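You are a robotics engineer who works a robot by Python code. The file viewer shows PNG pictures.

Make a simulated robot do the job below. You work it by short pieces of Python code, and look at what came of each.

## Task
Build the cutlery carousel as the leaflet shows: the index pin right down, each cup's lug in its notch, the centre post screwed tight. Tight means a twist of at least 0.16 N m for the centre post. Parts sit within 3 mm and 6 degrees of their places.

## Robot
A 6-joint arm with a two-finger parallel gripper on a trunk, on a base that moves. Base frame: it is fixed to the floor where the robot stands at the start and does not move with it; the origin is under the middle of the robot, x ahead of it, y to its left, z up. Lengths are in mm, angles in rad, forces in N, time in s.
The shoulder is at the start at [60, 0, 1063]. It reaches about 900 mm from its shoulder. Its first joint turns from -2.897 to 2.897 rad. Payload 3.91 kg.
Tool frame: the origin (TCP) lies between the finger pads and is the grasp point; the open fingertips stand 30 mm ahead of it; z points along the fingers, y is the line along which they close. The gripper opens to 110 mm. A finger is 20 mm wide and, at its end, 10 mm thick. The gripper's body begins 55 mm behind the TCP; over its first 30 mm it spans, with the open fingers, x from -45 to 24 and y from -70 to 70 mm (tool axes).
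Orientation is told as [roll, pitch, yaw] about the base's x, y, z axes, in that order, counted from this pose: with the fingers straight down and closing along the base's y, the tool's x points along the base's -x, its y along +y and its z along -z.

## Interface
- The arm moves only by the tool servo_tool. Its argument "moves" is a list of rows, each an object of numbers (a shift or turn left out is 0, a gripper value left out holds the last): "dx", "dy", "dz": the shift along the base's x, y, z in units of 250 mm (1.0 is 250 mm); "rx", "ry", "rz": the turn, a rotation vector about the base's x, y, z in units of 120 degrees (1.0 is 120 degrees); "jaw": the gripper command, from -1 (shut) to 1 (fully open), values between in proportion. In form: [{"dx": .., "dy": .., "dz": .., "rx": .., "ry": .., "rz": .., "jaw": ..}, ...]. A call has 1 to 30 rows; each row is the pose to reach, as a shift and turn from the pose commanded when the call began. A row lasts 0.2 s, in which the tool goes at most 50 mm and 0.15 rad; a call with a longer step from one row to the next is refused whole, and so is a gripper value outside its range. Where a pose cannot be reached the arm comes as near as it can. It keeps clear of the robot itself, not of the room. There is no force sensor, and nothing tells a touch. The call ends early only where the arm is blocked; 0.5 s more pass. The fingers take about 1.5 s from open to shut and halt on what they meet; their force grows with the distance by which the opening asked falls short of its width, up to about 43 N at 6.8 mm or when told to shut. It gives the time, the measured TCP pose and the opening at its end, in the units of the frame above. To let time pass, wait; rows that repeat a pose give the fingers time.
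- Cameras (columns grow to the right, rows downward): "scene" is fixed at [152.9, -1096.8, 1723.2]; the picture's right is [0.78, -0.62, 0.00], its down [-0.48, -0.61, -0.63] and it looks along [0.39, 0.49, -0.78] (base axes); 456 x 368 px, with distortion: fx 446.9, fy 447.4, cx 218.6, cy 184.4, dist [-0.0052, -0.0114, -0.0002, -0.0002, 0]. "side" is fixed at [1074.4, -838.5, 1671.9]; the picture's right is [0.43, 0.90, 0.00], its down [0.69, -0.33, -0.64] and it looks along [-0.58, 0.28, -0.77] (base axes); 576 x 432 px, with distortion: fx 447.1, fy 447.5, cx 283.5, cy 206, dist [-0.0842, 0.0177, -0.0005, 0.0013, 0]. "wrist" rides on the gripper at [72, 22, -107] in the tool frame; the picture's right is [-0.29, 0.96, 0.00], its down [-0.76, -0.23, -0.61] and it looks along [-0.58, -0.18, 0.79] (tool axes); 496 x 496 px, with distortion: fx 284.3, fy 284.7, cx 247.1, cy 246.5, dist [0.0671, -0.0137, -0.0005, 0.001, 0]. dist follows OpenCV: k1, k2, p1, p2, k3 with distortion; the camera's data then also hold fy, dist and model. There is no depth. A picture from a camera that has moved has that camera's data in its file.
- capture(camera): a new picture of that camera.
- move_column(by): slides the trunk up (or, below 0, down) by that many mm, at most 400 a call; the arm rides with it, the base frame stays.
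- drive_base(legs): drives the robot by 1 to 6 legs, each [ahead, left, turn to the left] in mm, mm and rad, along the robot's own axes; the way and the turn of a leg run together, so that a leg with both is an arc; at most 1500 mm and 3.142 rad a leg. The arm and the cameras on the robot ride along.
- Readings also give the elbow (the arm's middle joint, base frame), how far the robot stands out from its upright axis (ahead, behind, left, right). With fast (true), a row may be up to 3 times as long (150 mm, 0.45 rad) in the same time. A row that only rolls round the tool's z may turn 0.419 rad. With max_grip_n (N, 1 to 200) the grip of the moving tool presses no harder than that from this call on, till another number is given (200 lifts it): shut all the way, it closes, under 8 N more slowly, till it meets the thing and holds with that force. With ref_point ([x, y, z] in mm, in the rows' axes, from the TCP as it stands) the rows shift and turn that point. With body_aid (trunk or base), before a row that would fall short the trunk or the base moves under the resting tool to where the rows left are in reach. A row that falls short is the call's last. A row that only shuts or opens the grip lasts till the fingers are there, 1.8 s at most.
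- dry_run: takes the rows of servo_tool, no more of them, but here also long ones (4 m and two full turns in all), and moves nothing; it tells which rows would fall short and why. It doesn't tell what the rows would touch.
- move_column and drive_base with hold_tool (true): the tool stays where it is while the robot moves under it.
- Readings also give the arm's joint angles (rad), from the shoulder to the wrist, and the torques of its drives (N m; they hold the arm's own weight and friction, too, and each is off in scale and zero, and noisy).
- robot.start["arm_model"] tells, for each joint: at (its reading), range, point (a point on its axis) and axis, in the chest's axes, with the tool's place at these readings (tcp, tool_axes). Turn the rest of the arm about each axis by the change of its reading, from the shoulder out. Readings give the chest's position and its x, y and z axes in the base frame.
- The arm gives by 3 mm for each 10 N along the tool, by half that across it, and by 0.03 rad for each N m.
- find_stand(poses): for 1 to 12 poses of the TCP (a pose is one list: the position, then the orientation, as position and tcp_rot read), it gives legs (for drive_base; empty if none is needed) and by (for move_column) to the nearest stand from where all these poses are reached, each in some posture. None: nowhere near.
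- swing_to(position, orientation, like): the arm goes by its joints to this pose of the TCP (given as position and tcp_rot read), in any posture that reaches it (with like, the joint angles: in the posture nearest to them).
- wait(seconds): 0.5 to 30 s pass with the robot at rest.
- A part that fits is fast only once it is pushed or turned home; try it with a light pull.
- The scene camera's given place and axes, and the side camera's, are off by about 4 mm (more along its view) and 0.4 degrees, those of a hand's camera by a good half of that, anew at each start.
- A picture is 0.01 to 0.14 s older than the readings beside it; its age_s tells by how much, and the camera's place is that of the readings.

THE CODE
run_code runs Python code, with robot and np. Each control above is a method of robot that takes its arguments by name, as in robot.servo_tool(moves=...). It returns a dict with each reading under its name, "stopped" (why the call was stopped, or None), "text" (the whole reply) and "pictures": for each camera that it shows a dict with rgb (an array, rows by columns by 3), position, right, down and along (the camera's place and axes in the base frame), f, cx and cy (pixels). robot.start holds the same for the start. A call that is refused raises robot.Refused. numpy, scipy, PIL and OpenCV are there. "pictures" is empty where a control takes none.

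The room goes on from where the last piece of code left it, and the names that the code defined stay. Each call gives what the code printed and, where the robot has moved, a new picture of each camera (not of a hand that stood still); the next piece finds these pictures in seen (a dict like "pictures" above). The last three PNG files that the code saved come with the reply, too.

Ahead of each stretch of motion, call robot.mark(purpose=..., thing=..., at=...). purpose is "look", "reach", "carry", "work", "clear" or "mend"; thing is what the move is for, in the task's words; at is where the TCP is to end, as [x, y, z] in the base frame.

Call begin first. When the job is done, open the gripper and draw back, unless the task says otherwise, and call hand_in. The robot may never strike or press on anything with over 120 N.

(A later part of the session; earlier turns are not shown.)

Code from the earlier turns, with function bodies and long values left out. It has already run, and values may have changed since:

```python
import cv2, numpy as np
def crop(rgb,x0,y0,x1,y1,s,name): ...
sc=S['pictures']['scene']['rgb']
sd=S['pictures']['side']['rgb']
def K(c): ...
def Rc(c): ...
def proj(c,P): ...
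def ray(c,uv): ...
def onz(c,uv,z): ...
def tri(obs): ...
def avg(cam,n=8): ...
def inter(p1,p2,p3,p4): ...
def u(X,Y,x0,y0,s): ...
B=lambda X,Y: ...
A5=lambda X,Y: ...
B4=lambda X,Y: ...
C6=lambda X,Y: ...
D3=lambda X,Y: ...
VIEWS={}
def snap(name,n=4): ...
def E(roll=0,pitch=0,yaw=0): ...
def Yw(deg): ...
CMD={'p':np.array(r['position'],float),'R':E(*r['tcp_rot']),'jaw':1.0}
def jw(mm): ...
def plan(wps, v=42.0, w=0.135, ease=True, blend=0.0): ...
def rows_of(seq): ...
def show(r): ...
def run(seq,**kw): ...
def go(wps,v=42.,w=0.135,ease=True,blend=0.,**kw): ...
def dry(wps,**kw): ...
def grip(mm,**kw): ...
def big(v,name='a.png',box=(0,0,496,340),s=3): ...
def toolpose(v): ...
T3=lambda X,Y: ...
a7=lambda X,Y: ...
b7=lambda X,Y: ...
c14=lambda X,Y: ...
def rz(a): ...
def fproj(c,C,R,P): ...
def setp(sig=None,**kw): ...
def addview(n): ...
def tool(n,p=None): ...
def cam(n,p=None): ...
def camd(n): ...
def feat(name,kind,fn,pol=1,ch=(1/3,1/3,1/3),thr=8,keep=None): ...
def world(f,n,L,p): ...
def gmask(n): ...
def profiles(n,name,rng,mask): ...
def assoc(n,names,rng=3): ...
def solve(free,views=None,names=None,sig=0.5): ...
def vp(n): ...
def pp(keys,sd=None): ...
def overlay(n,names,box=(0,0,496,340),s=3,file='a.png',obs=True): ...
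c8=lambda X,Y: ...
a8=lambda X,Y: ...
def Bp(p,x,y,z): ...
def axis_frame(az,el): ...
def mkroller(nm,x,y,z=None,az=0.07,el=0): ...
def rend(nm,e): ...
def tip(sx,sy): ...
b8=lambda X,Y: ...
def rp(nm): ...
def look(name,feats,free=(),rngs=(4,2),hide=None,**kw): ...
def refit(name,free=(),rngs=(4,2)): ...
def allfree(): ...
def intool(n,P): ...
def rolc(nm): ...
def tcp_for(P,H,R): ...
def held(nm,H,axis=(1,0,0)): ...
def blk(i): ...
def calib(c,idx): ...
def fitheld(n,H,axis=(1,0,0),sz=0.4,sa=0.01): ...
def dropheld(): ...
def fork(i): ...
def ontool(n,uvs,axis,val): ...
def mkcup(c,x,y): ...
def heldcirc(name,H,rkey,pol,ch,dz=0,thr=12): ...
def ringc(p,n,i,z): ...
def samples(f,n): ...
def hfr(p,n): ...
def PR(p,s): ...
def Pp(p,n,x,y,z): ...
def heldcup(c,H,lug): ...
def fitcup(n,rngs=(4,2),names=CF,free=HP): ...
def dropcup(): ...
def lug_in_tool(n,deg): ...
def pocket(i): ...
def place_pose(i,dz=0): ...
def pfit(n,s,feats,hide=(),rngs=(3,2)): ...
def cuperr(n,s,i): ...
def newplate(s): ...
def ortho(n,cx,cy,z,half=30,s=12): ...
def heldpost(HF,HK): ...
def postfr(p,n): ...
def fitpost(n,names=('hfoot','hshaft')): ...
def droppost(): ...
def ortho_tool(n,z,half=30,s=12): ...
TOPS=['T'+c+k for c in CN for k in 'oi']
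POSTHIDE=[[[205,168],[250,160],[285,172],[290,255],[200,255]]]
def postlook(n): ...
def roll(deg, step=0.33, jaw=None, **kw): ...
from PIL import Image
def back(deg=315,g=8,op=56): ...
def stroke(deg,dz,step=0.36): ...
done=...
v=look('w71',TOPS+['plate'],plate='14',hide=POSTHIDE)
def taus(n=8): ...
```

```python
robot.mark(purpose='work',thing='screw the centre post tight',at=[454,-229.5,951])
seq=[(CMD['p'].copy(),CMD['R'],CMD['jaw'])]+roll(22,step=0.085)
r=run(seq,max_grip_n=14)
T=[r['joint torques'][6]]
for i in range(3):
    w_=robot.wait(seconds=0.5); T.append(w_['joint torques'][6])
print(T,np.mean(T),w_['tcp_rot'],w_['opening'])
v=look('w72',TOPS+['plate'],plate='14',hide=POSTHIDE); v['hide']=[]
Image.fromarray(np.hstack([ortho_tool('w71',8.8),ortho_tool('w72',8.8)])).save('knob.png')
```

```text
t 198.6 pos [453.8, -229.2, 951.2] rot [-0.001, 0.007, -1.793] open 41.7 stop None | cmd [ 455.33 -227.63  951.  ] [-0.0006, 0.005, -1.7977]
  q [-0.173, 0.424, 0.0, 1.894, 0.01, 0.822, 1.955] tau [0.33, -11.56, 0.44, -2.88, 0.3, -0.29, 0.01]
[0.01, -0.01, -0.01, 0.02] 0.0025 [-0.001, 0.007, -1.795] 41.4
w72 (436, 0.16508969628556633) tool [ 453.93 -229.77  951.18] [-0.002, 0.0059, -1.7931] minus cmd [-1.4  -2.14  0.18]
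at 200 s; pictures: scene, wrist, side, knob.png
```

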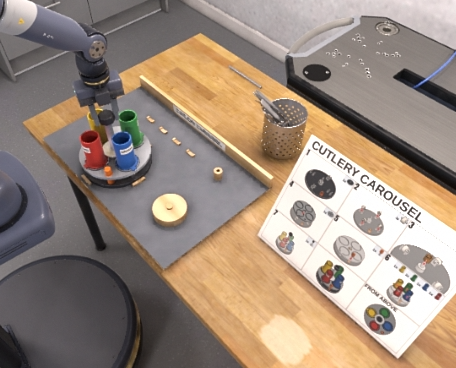

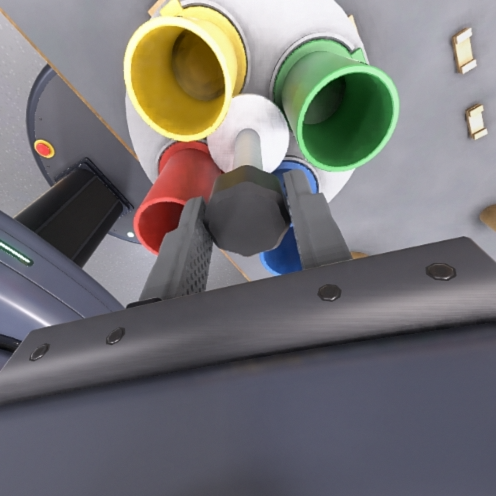

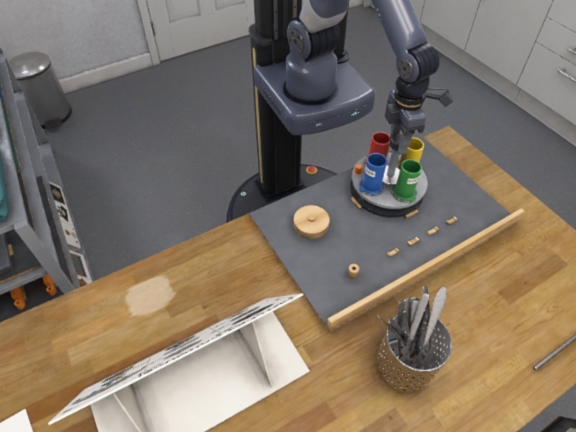

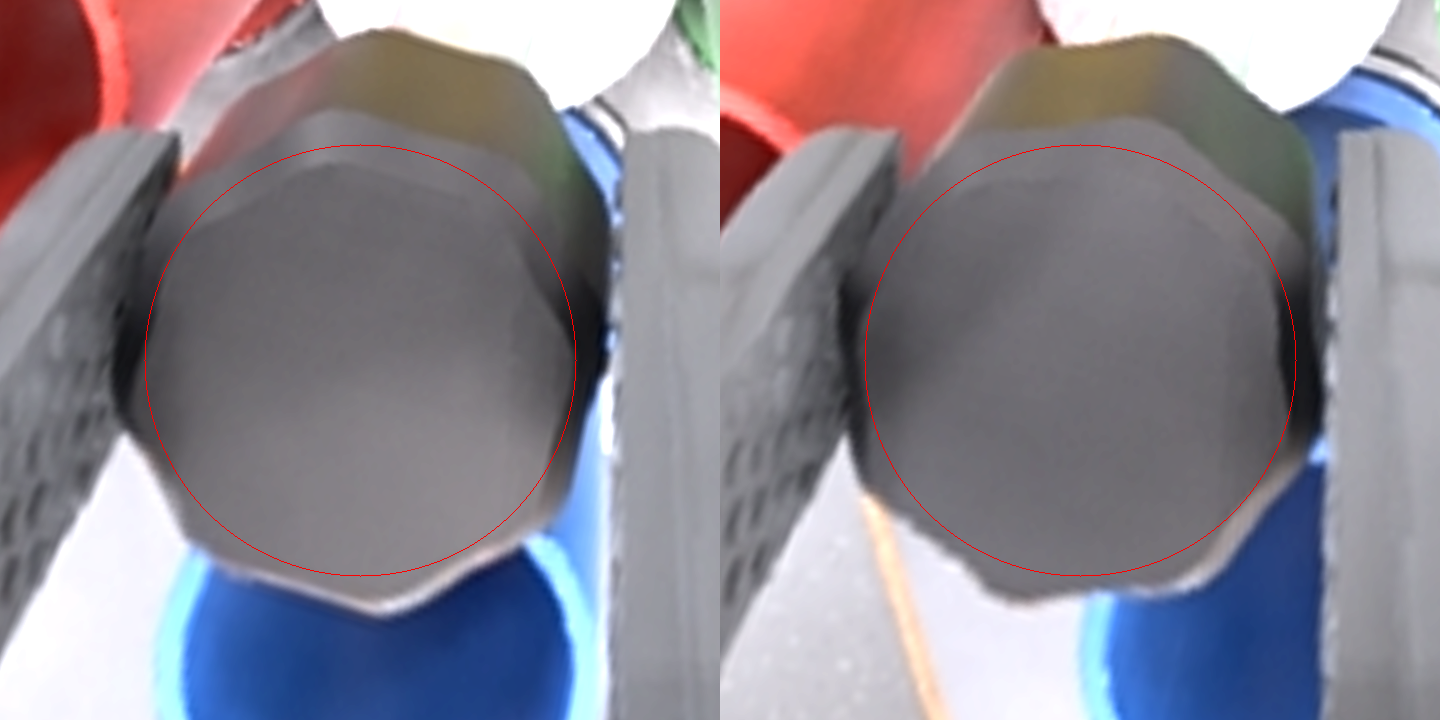

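```python
robot.mark(purpose='work',thing='screw the centre post tight',at=[454,-229.5,951])
r=grip(0,max_grip_n=25)
for i in range(6):
    r=run(roll(1.5))
    if r['joint torques'][6]>0.2: break
T=[r['joint torques'][6]]
w_=robot.wait(seconds=0.5); T.append(w_['joint torques'][6])
print(T,np.mean(T),w_['tcp_rot'],w_['opening'])
v=look('w73',TOPS+['plate'],plate='14',hide=POSTHIDE); v['hide']=[]
Image.fromarray(np.hstack([ortho_tool('w72',8.8),ortho_tool('w73',8.8)])).save('knob.png')
```

```text
t 200.5 pos [453.8, -229.1, 951.2] rot [-0.001, 0.007, -1.795] open 40.9 stop None | cmd [ 455.33 -227.63  951.  ] [-0.0006, 0.005, -1.7977]
  q [-0.173, 0.426, 0.0, 1.894, 0.009, 0.822, 1.955] tau [-0.41, -11.04, 0.59, -3.26, 0.4, -0.42, -0.04]
t 201.0 pos [453.8, -229.5, 951.2] rot [-0.003, 0.006, -1.808] open 41.3 stop None | cmd [ 455.33 -227.63  951.  ] [-0.0007, 0.0049, -1.8239]
  q [-0.171, 0.424, 0.0, 1.894, 0.01, 0.822, 1.965] tau [1.2, -11.96, 0.48, -3.66, 0.23, -0.38, 0.29]
[0.29, 0.3] 0.295 [-0.002, 0.004, -1.812] 41.0
w73 (436, 0.19876212309648209) tool [ 453.95 -230.01  951.17] [-0.0027, 0.0055, -1.8106] minus cmd [-1.38 -2.38  0.17]
at 201 s; pictures: scene, wrist, side, knob.png
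```

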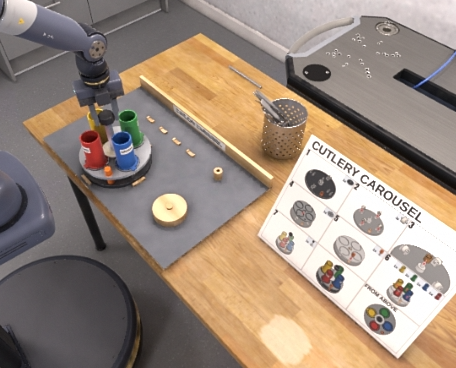

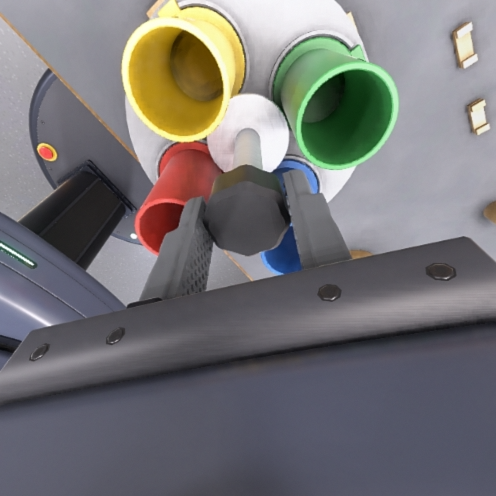

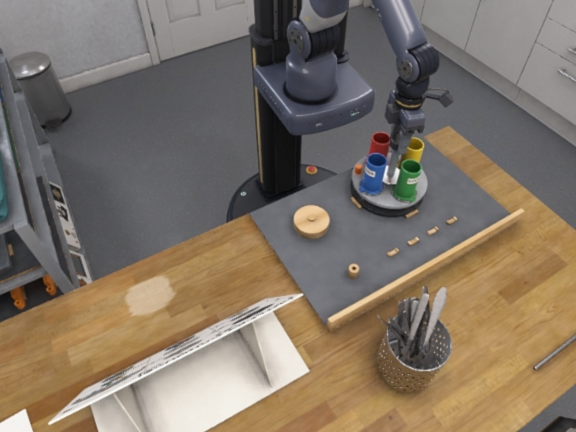

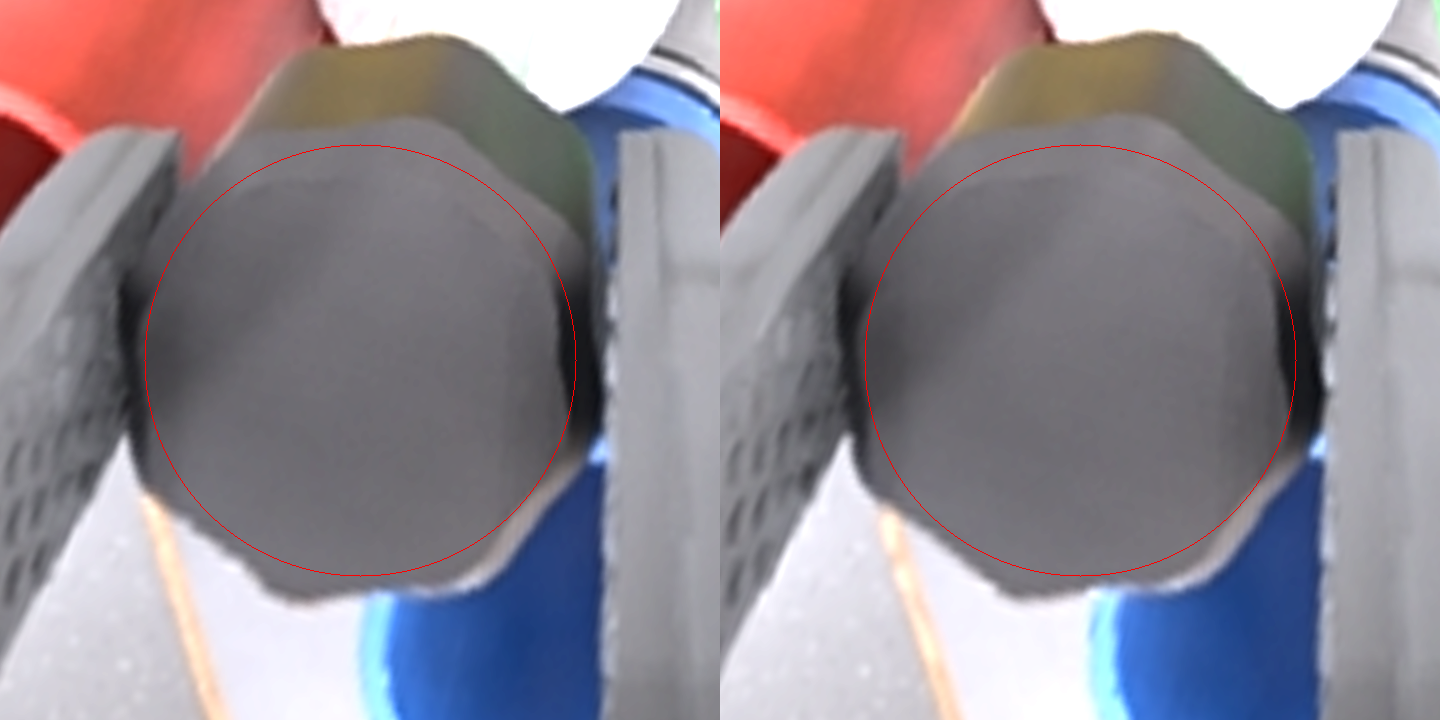

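```python
tgt=np.array([440.,-228.,1075.])
robot.mark(purpose='clear',thing='centre post',at=tgt.tolist())
p0=CMD['p'].copy(); R0=CMD['R']
seq=[(p0.copy(),R0,jw(62))]
for f,op in [(0.08,68),(0.25,76),(0.48,84),(0.72,90),(0.91,90),(1.0,90)]:
    p=p0+(tgt-p0)*np.array([max(0,(f-0.4)/0.6),max(0,(f-0.4)/0.6),f])
    seq.append((p,R0,jw(op)))
r=run(seq)
v=look('w74',TOPS+['plate'],plate='14',hide=[]); v['hide']=[]
sc=avg('scene',6); sd=avg('side',6)
print(type(sc))
def _rgb(a): return a['rgb'] if isinstance(a,dict) else a
crop(_rgb(sc),60,90,180,210,8,'fin_scene.png'); crop(_rgb(sd),335,115,445,225,8,'fin_side.png')
crop(VIEWS['w74']['rgb'],120,0,380,260,4,'fin_wrist.png')
```

```text
t 203.7 pos [439.7, -229.2, 1075.7] rot [0.0, 0.004, -1.822] open 90.2 stop None | cmd [ 440. -228. 1075.] [-0.0007, 0.0049, -1.8239]
  q [-0.182, 0.164, 0.0, 1.765, 0.005, 1.21, 1.997] tau [0.49, -8.3, 0.32, -3.87, 0.0, 0.09, -0.15]
Traceback (most recent call last):
  File "code101", line 9, in <module>
    v=look('w74',TOPS+['plate'],plate='14',hide=[]); v['hide']=[]
  File "code18", line 7, in look
    rv=Ro.from_matrix(E(*r['tcp_rot']).as_matrix()@R0@v['tR'].T).as_rotvec()/2
                      ~~~~~~~~~~~~~~~~~~~~~~~~~~~~^~~
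ValueError: matmul: Input operand 1 does not have enough dimensions (has 0, gufunc core with signature (n?,k),(k,m?)->(n?,m?) requires 1)
at 204 s; pictures: scene, wrist, side
```

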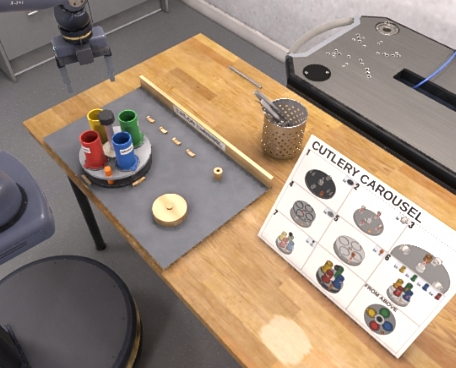

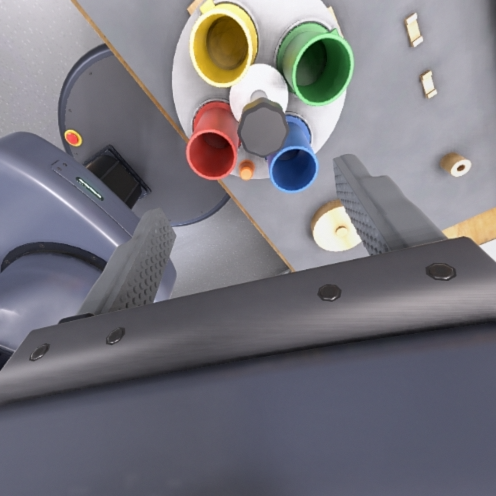

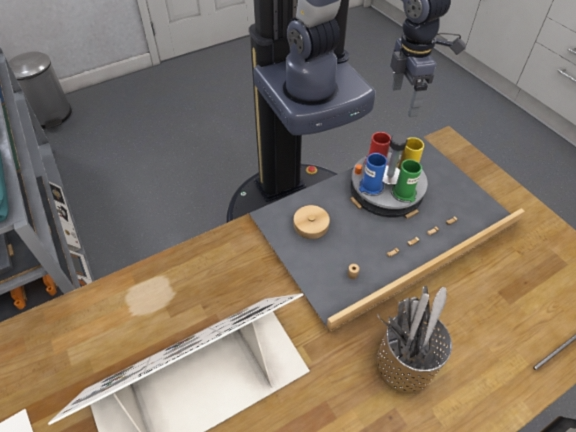

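```python
R0=np.diag([-1.,1.,-1.])
try:
    v=look('w74',TOPS+['plate'],plate='14',hide=[]); v['hide']=[]
    wr=VIEWS['w74']['rgb']
except Exception as e:
    print('fit failed',e); wr=seen['wrist']['rgb']
sc=avg('scene',6); sd=avg('side',6)
def _rgb(a): return a['rgb'] if isinstance(a,dict) else a
crop(_rgb(sc),60,90,180,210,8,'fin_scene.png'); crop(_rgb(sd),335,115,445,225,8,'fin_side.png')
crop(wr,150,0,380,220,4,'fin_wrist.png')
```

```text
w74 (681, 0.22793614417148994) tool [ 439.93 -229.3  1075.84] [-0.0008, 0.0037, -1.8189] minus cmd [-0.07 -1.3   0.84]
at 204 s; pictures: fin_scene.png, fin_side.png, fin_wrist.png
```

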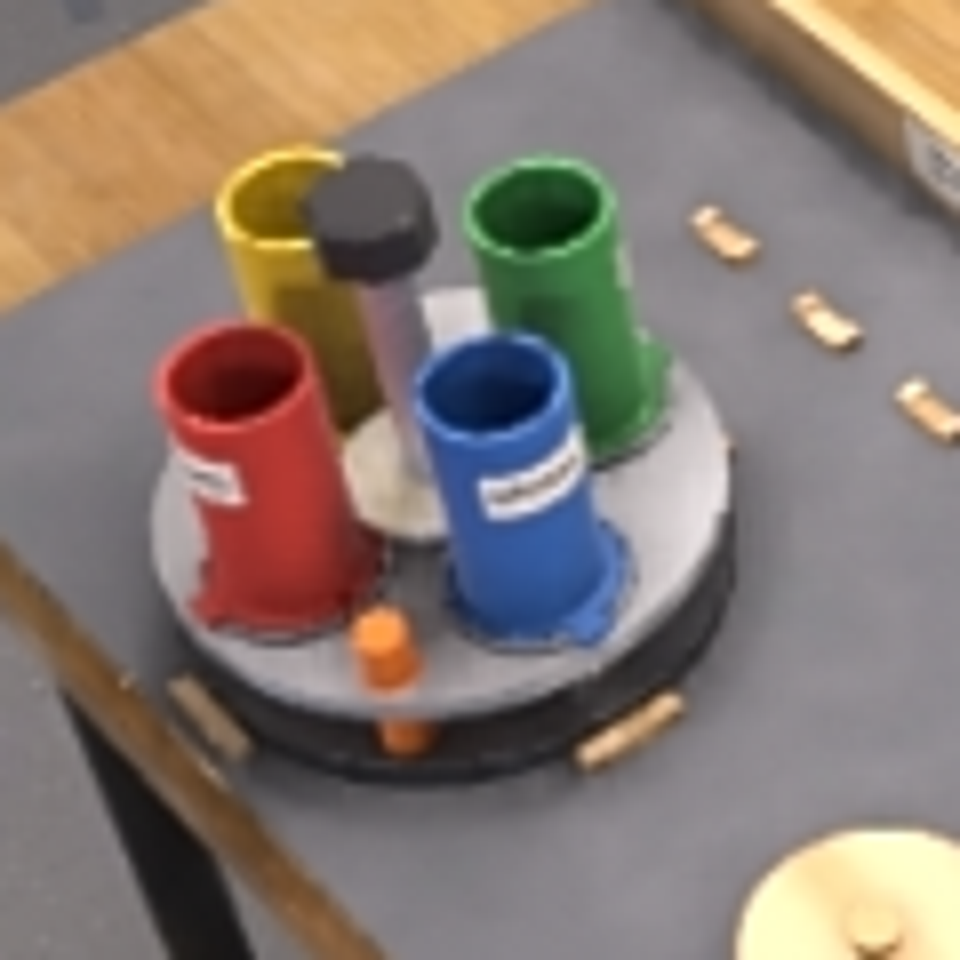

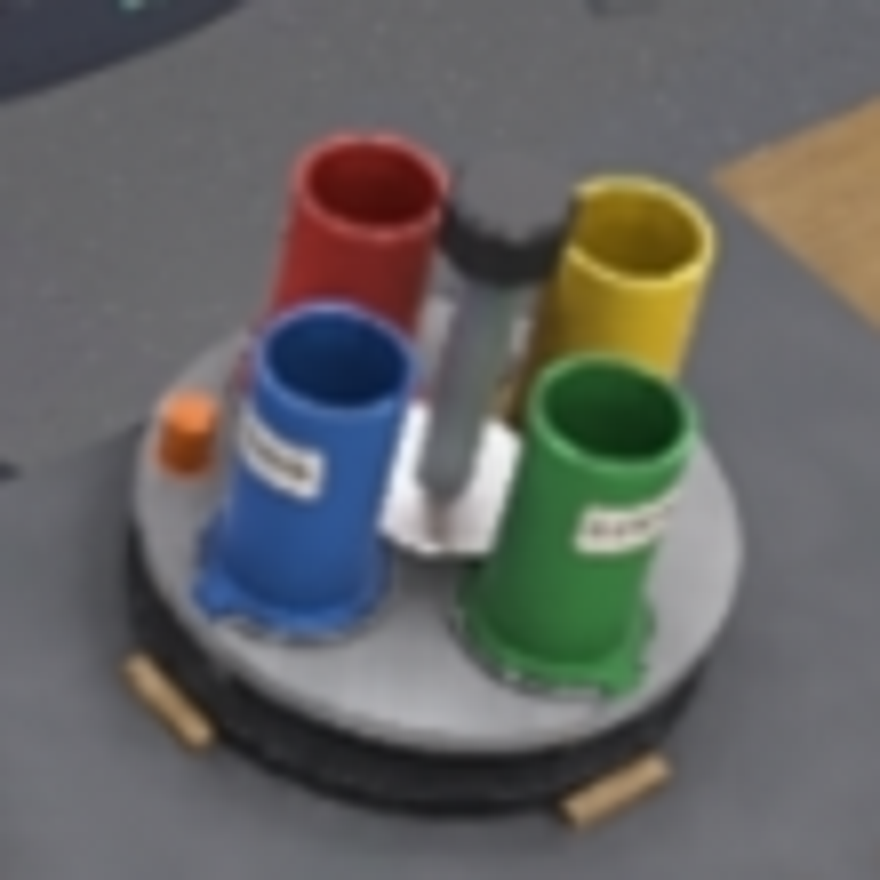

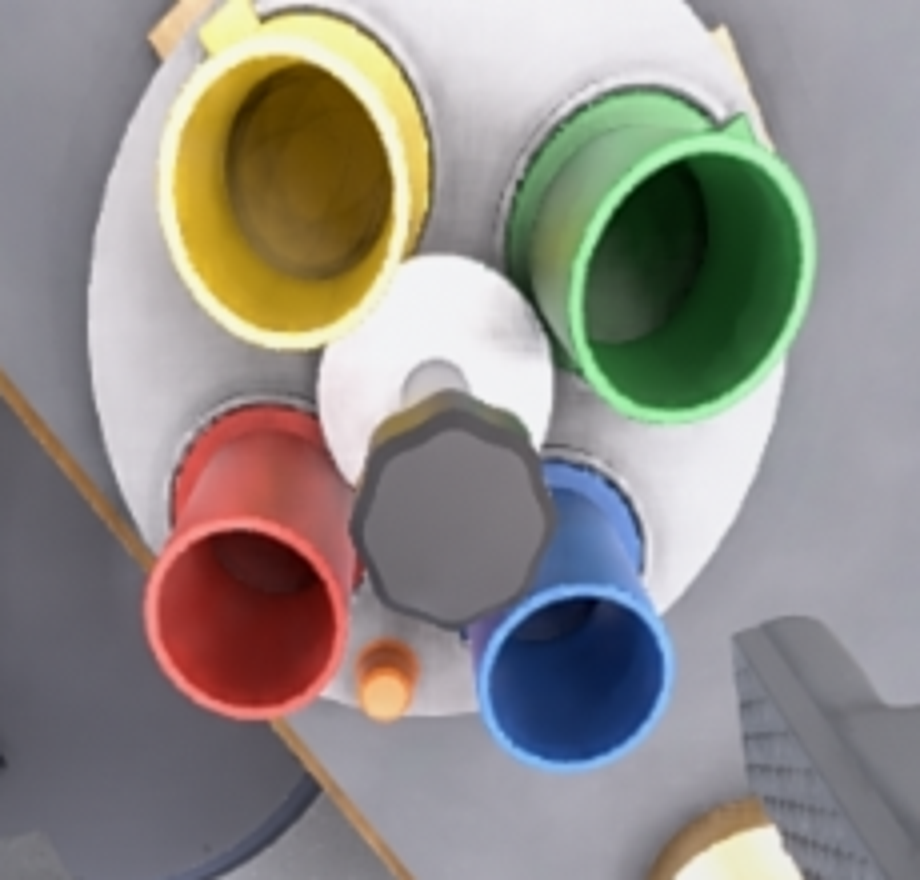

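```python
st=robot.start['pictures']
a=np.hstack([st['scene']['rgb'],_rgb(sc).astype(np.uint8)]); b=np.hstack([st['side']['rgb'],_rgb(sd).astype(np.uint8)])
Image.fromarray(a).resize((a.shape[1]*2,a.shape[0]*2),Image.LANCZOS).save('cmp_scene.png')
Image.fromarray(b).resize((int(b.shape[1]*1.6),int(b.shape[0]*1.6)),Image.LANCZOS).save('cmp_side.png')
crop(_rgb(sc),255,130,456,365,5,'leaf.png')
```

```text
at 204 s; pictures: cmp_scene.png, cmp_side.png, leaf.png
```

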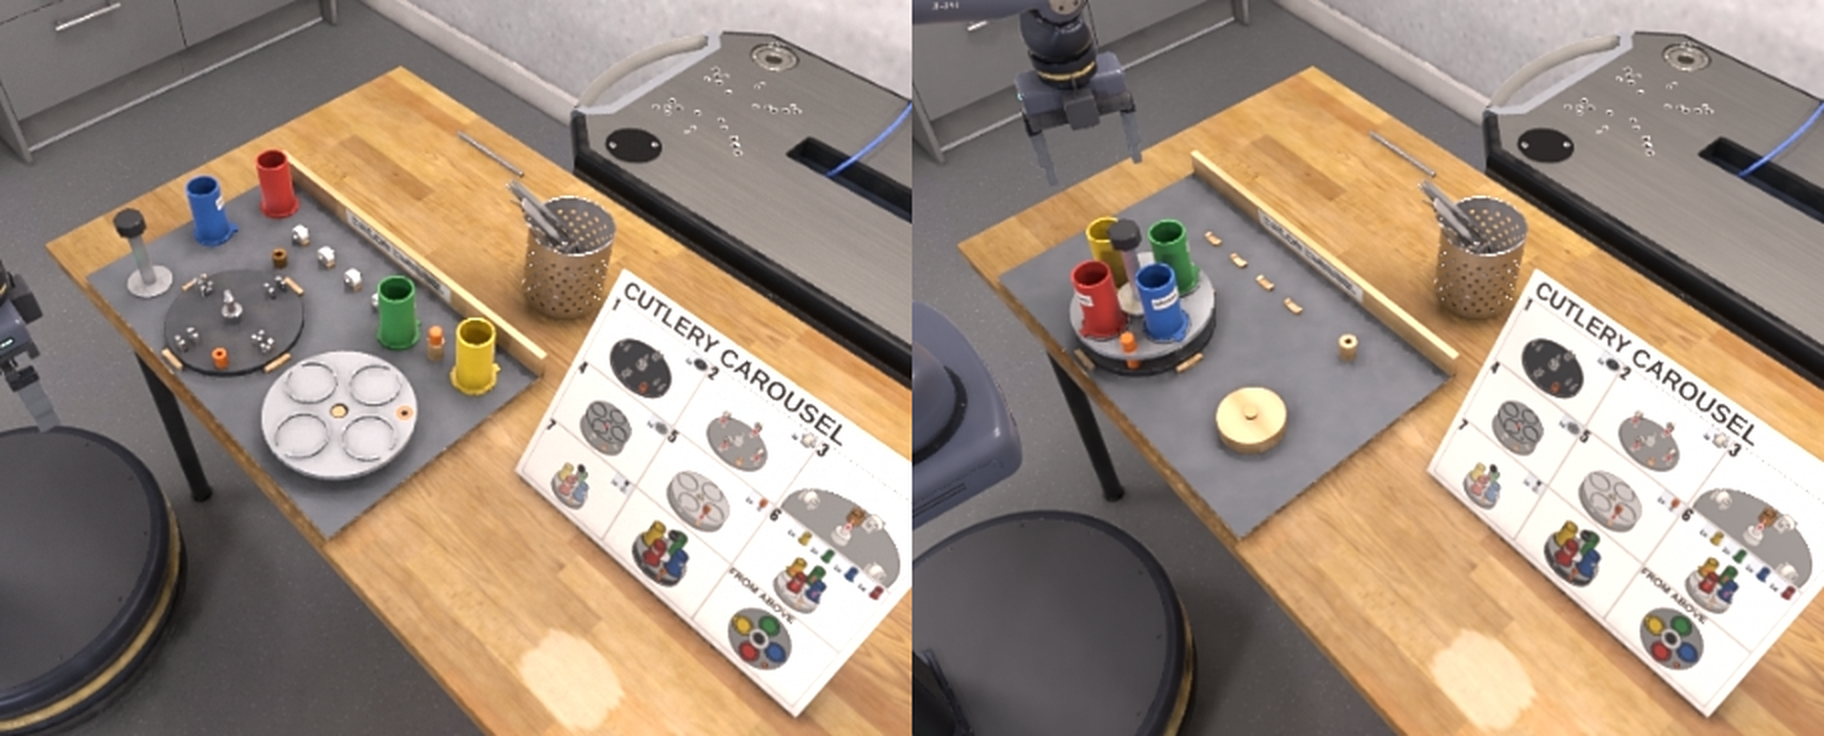

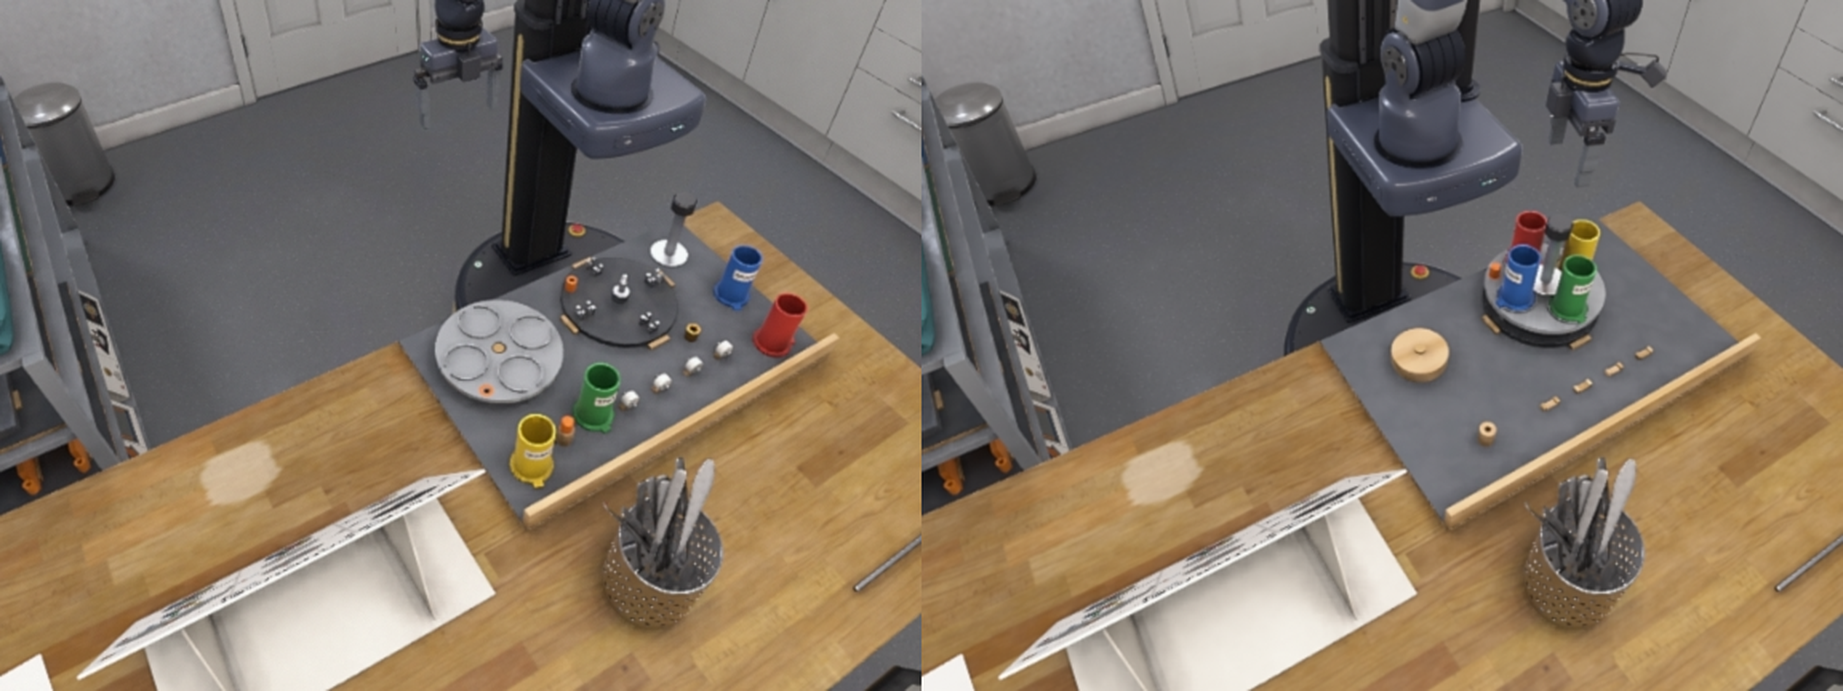

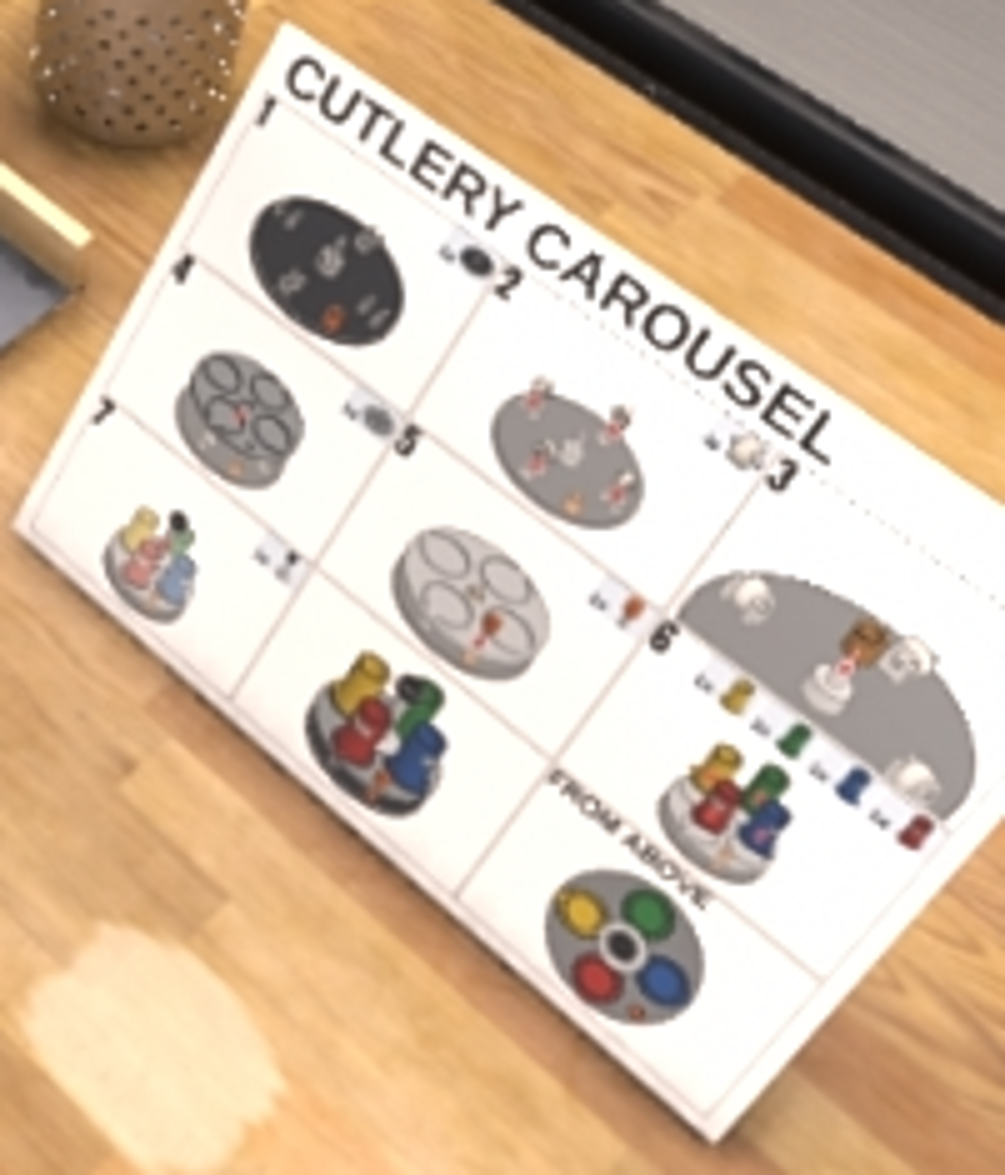

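Request:
hand_in()

```text
Handed in.
```

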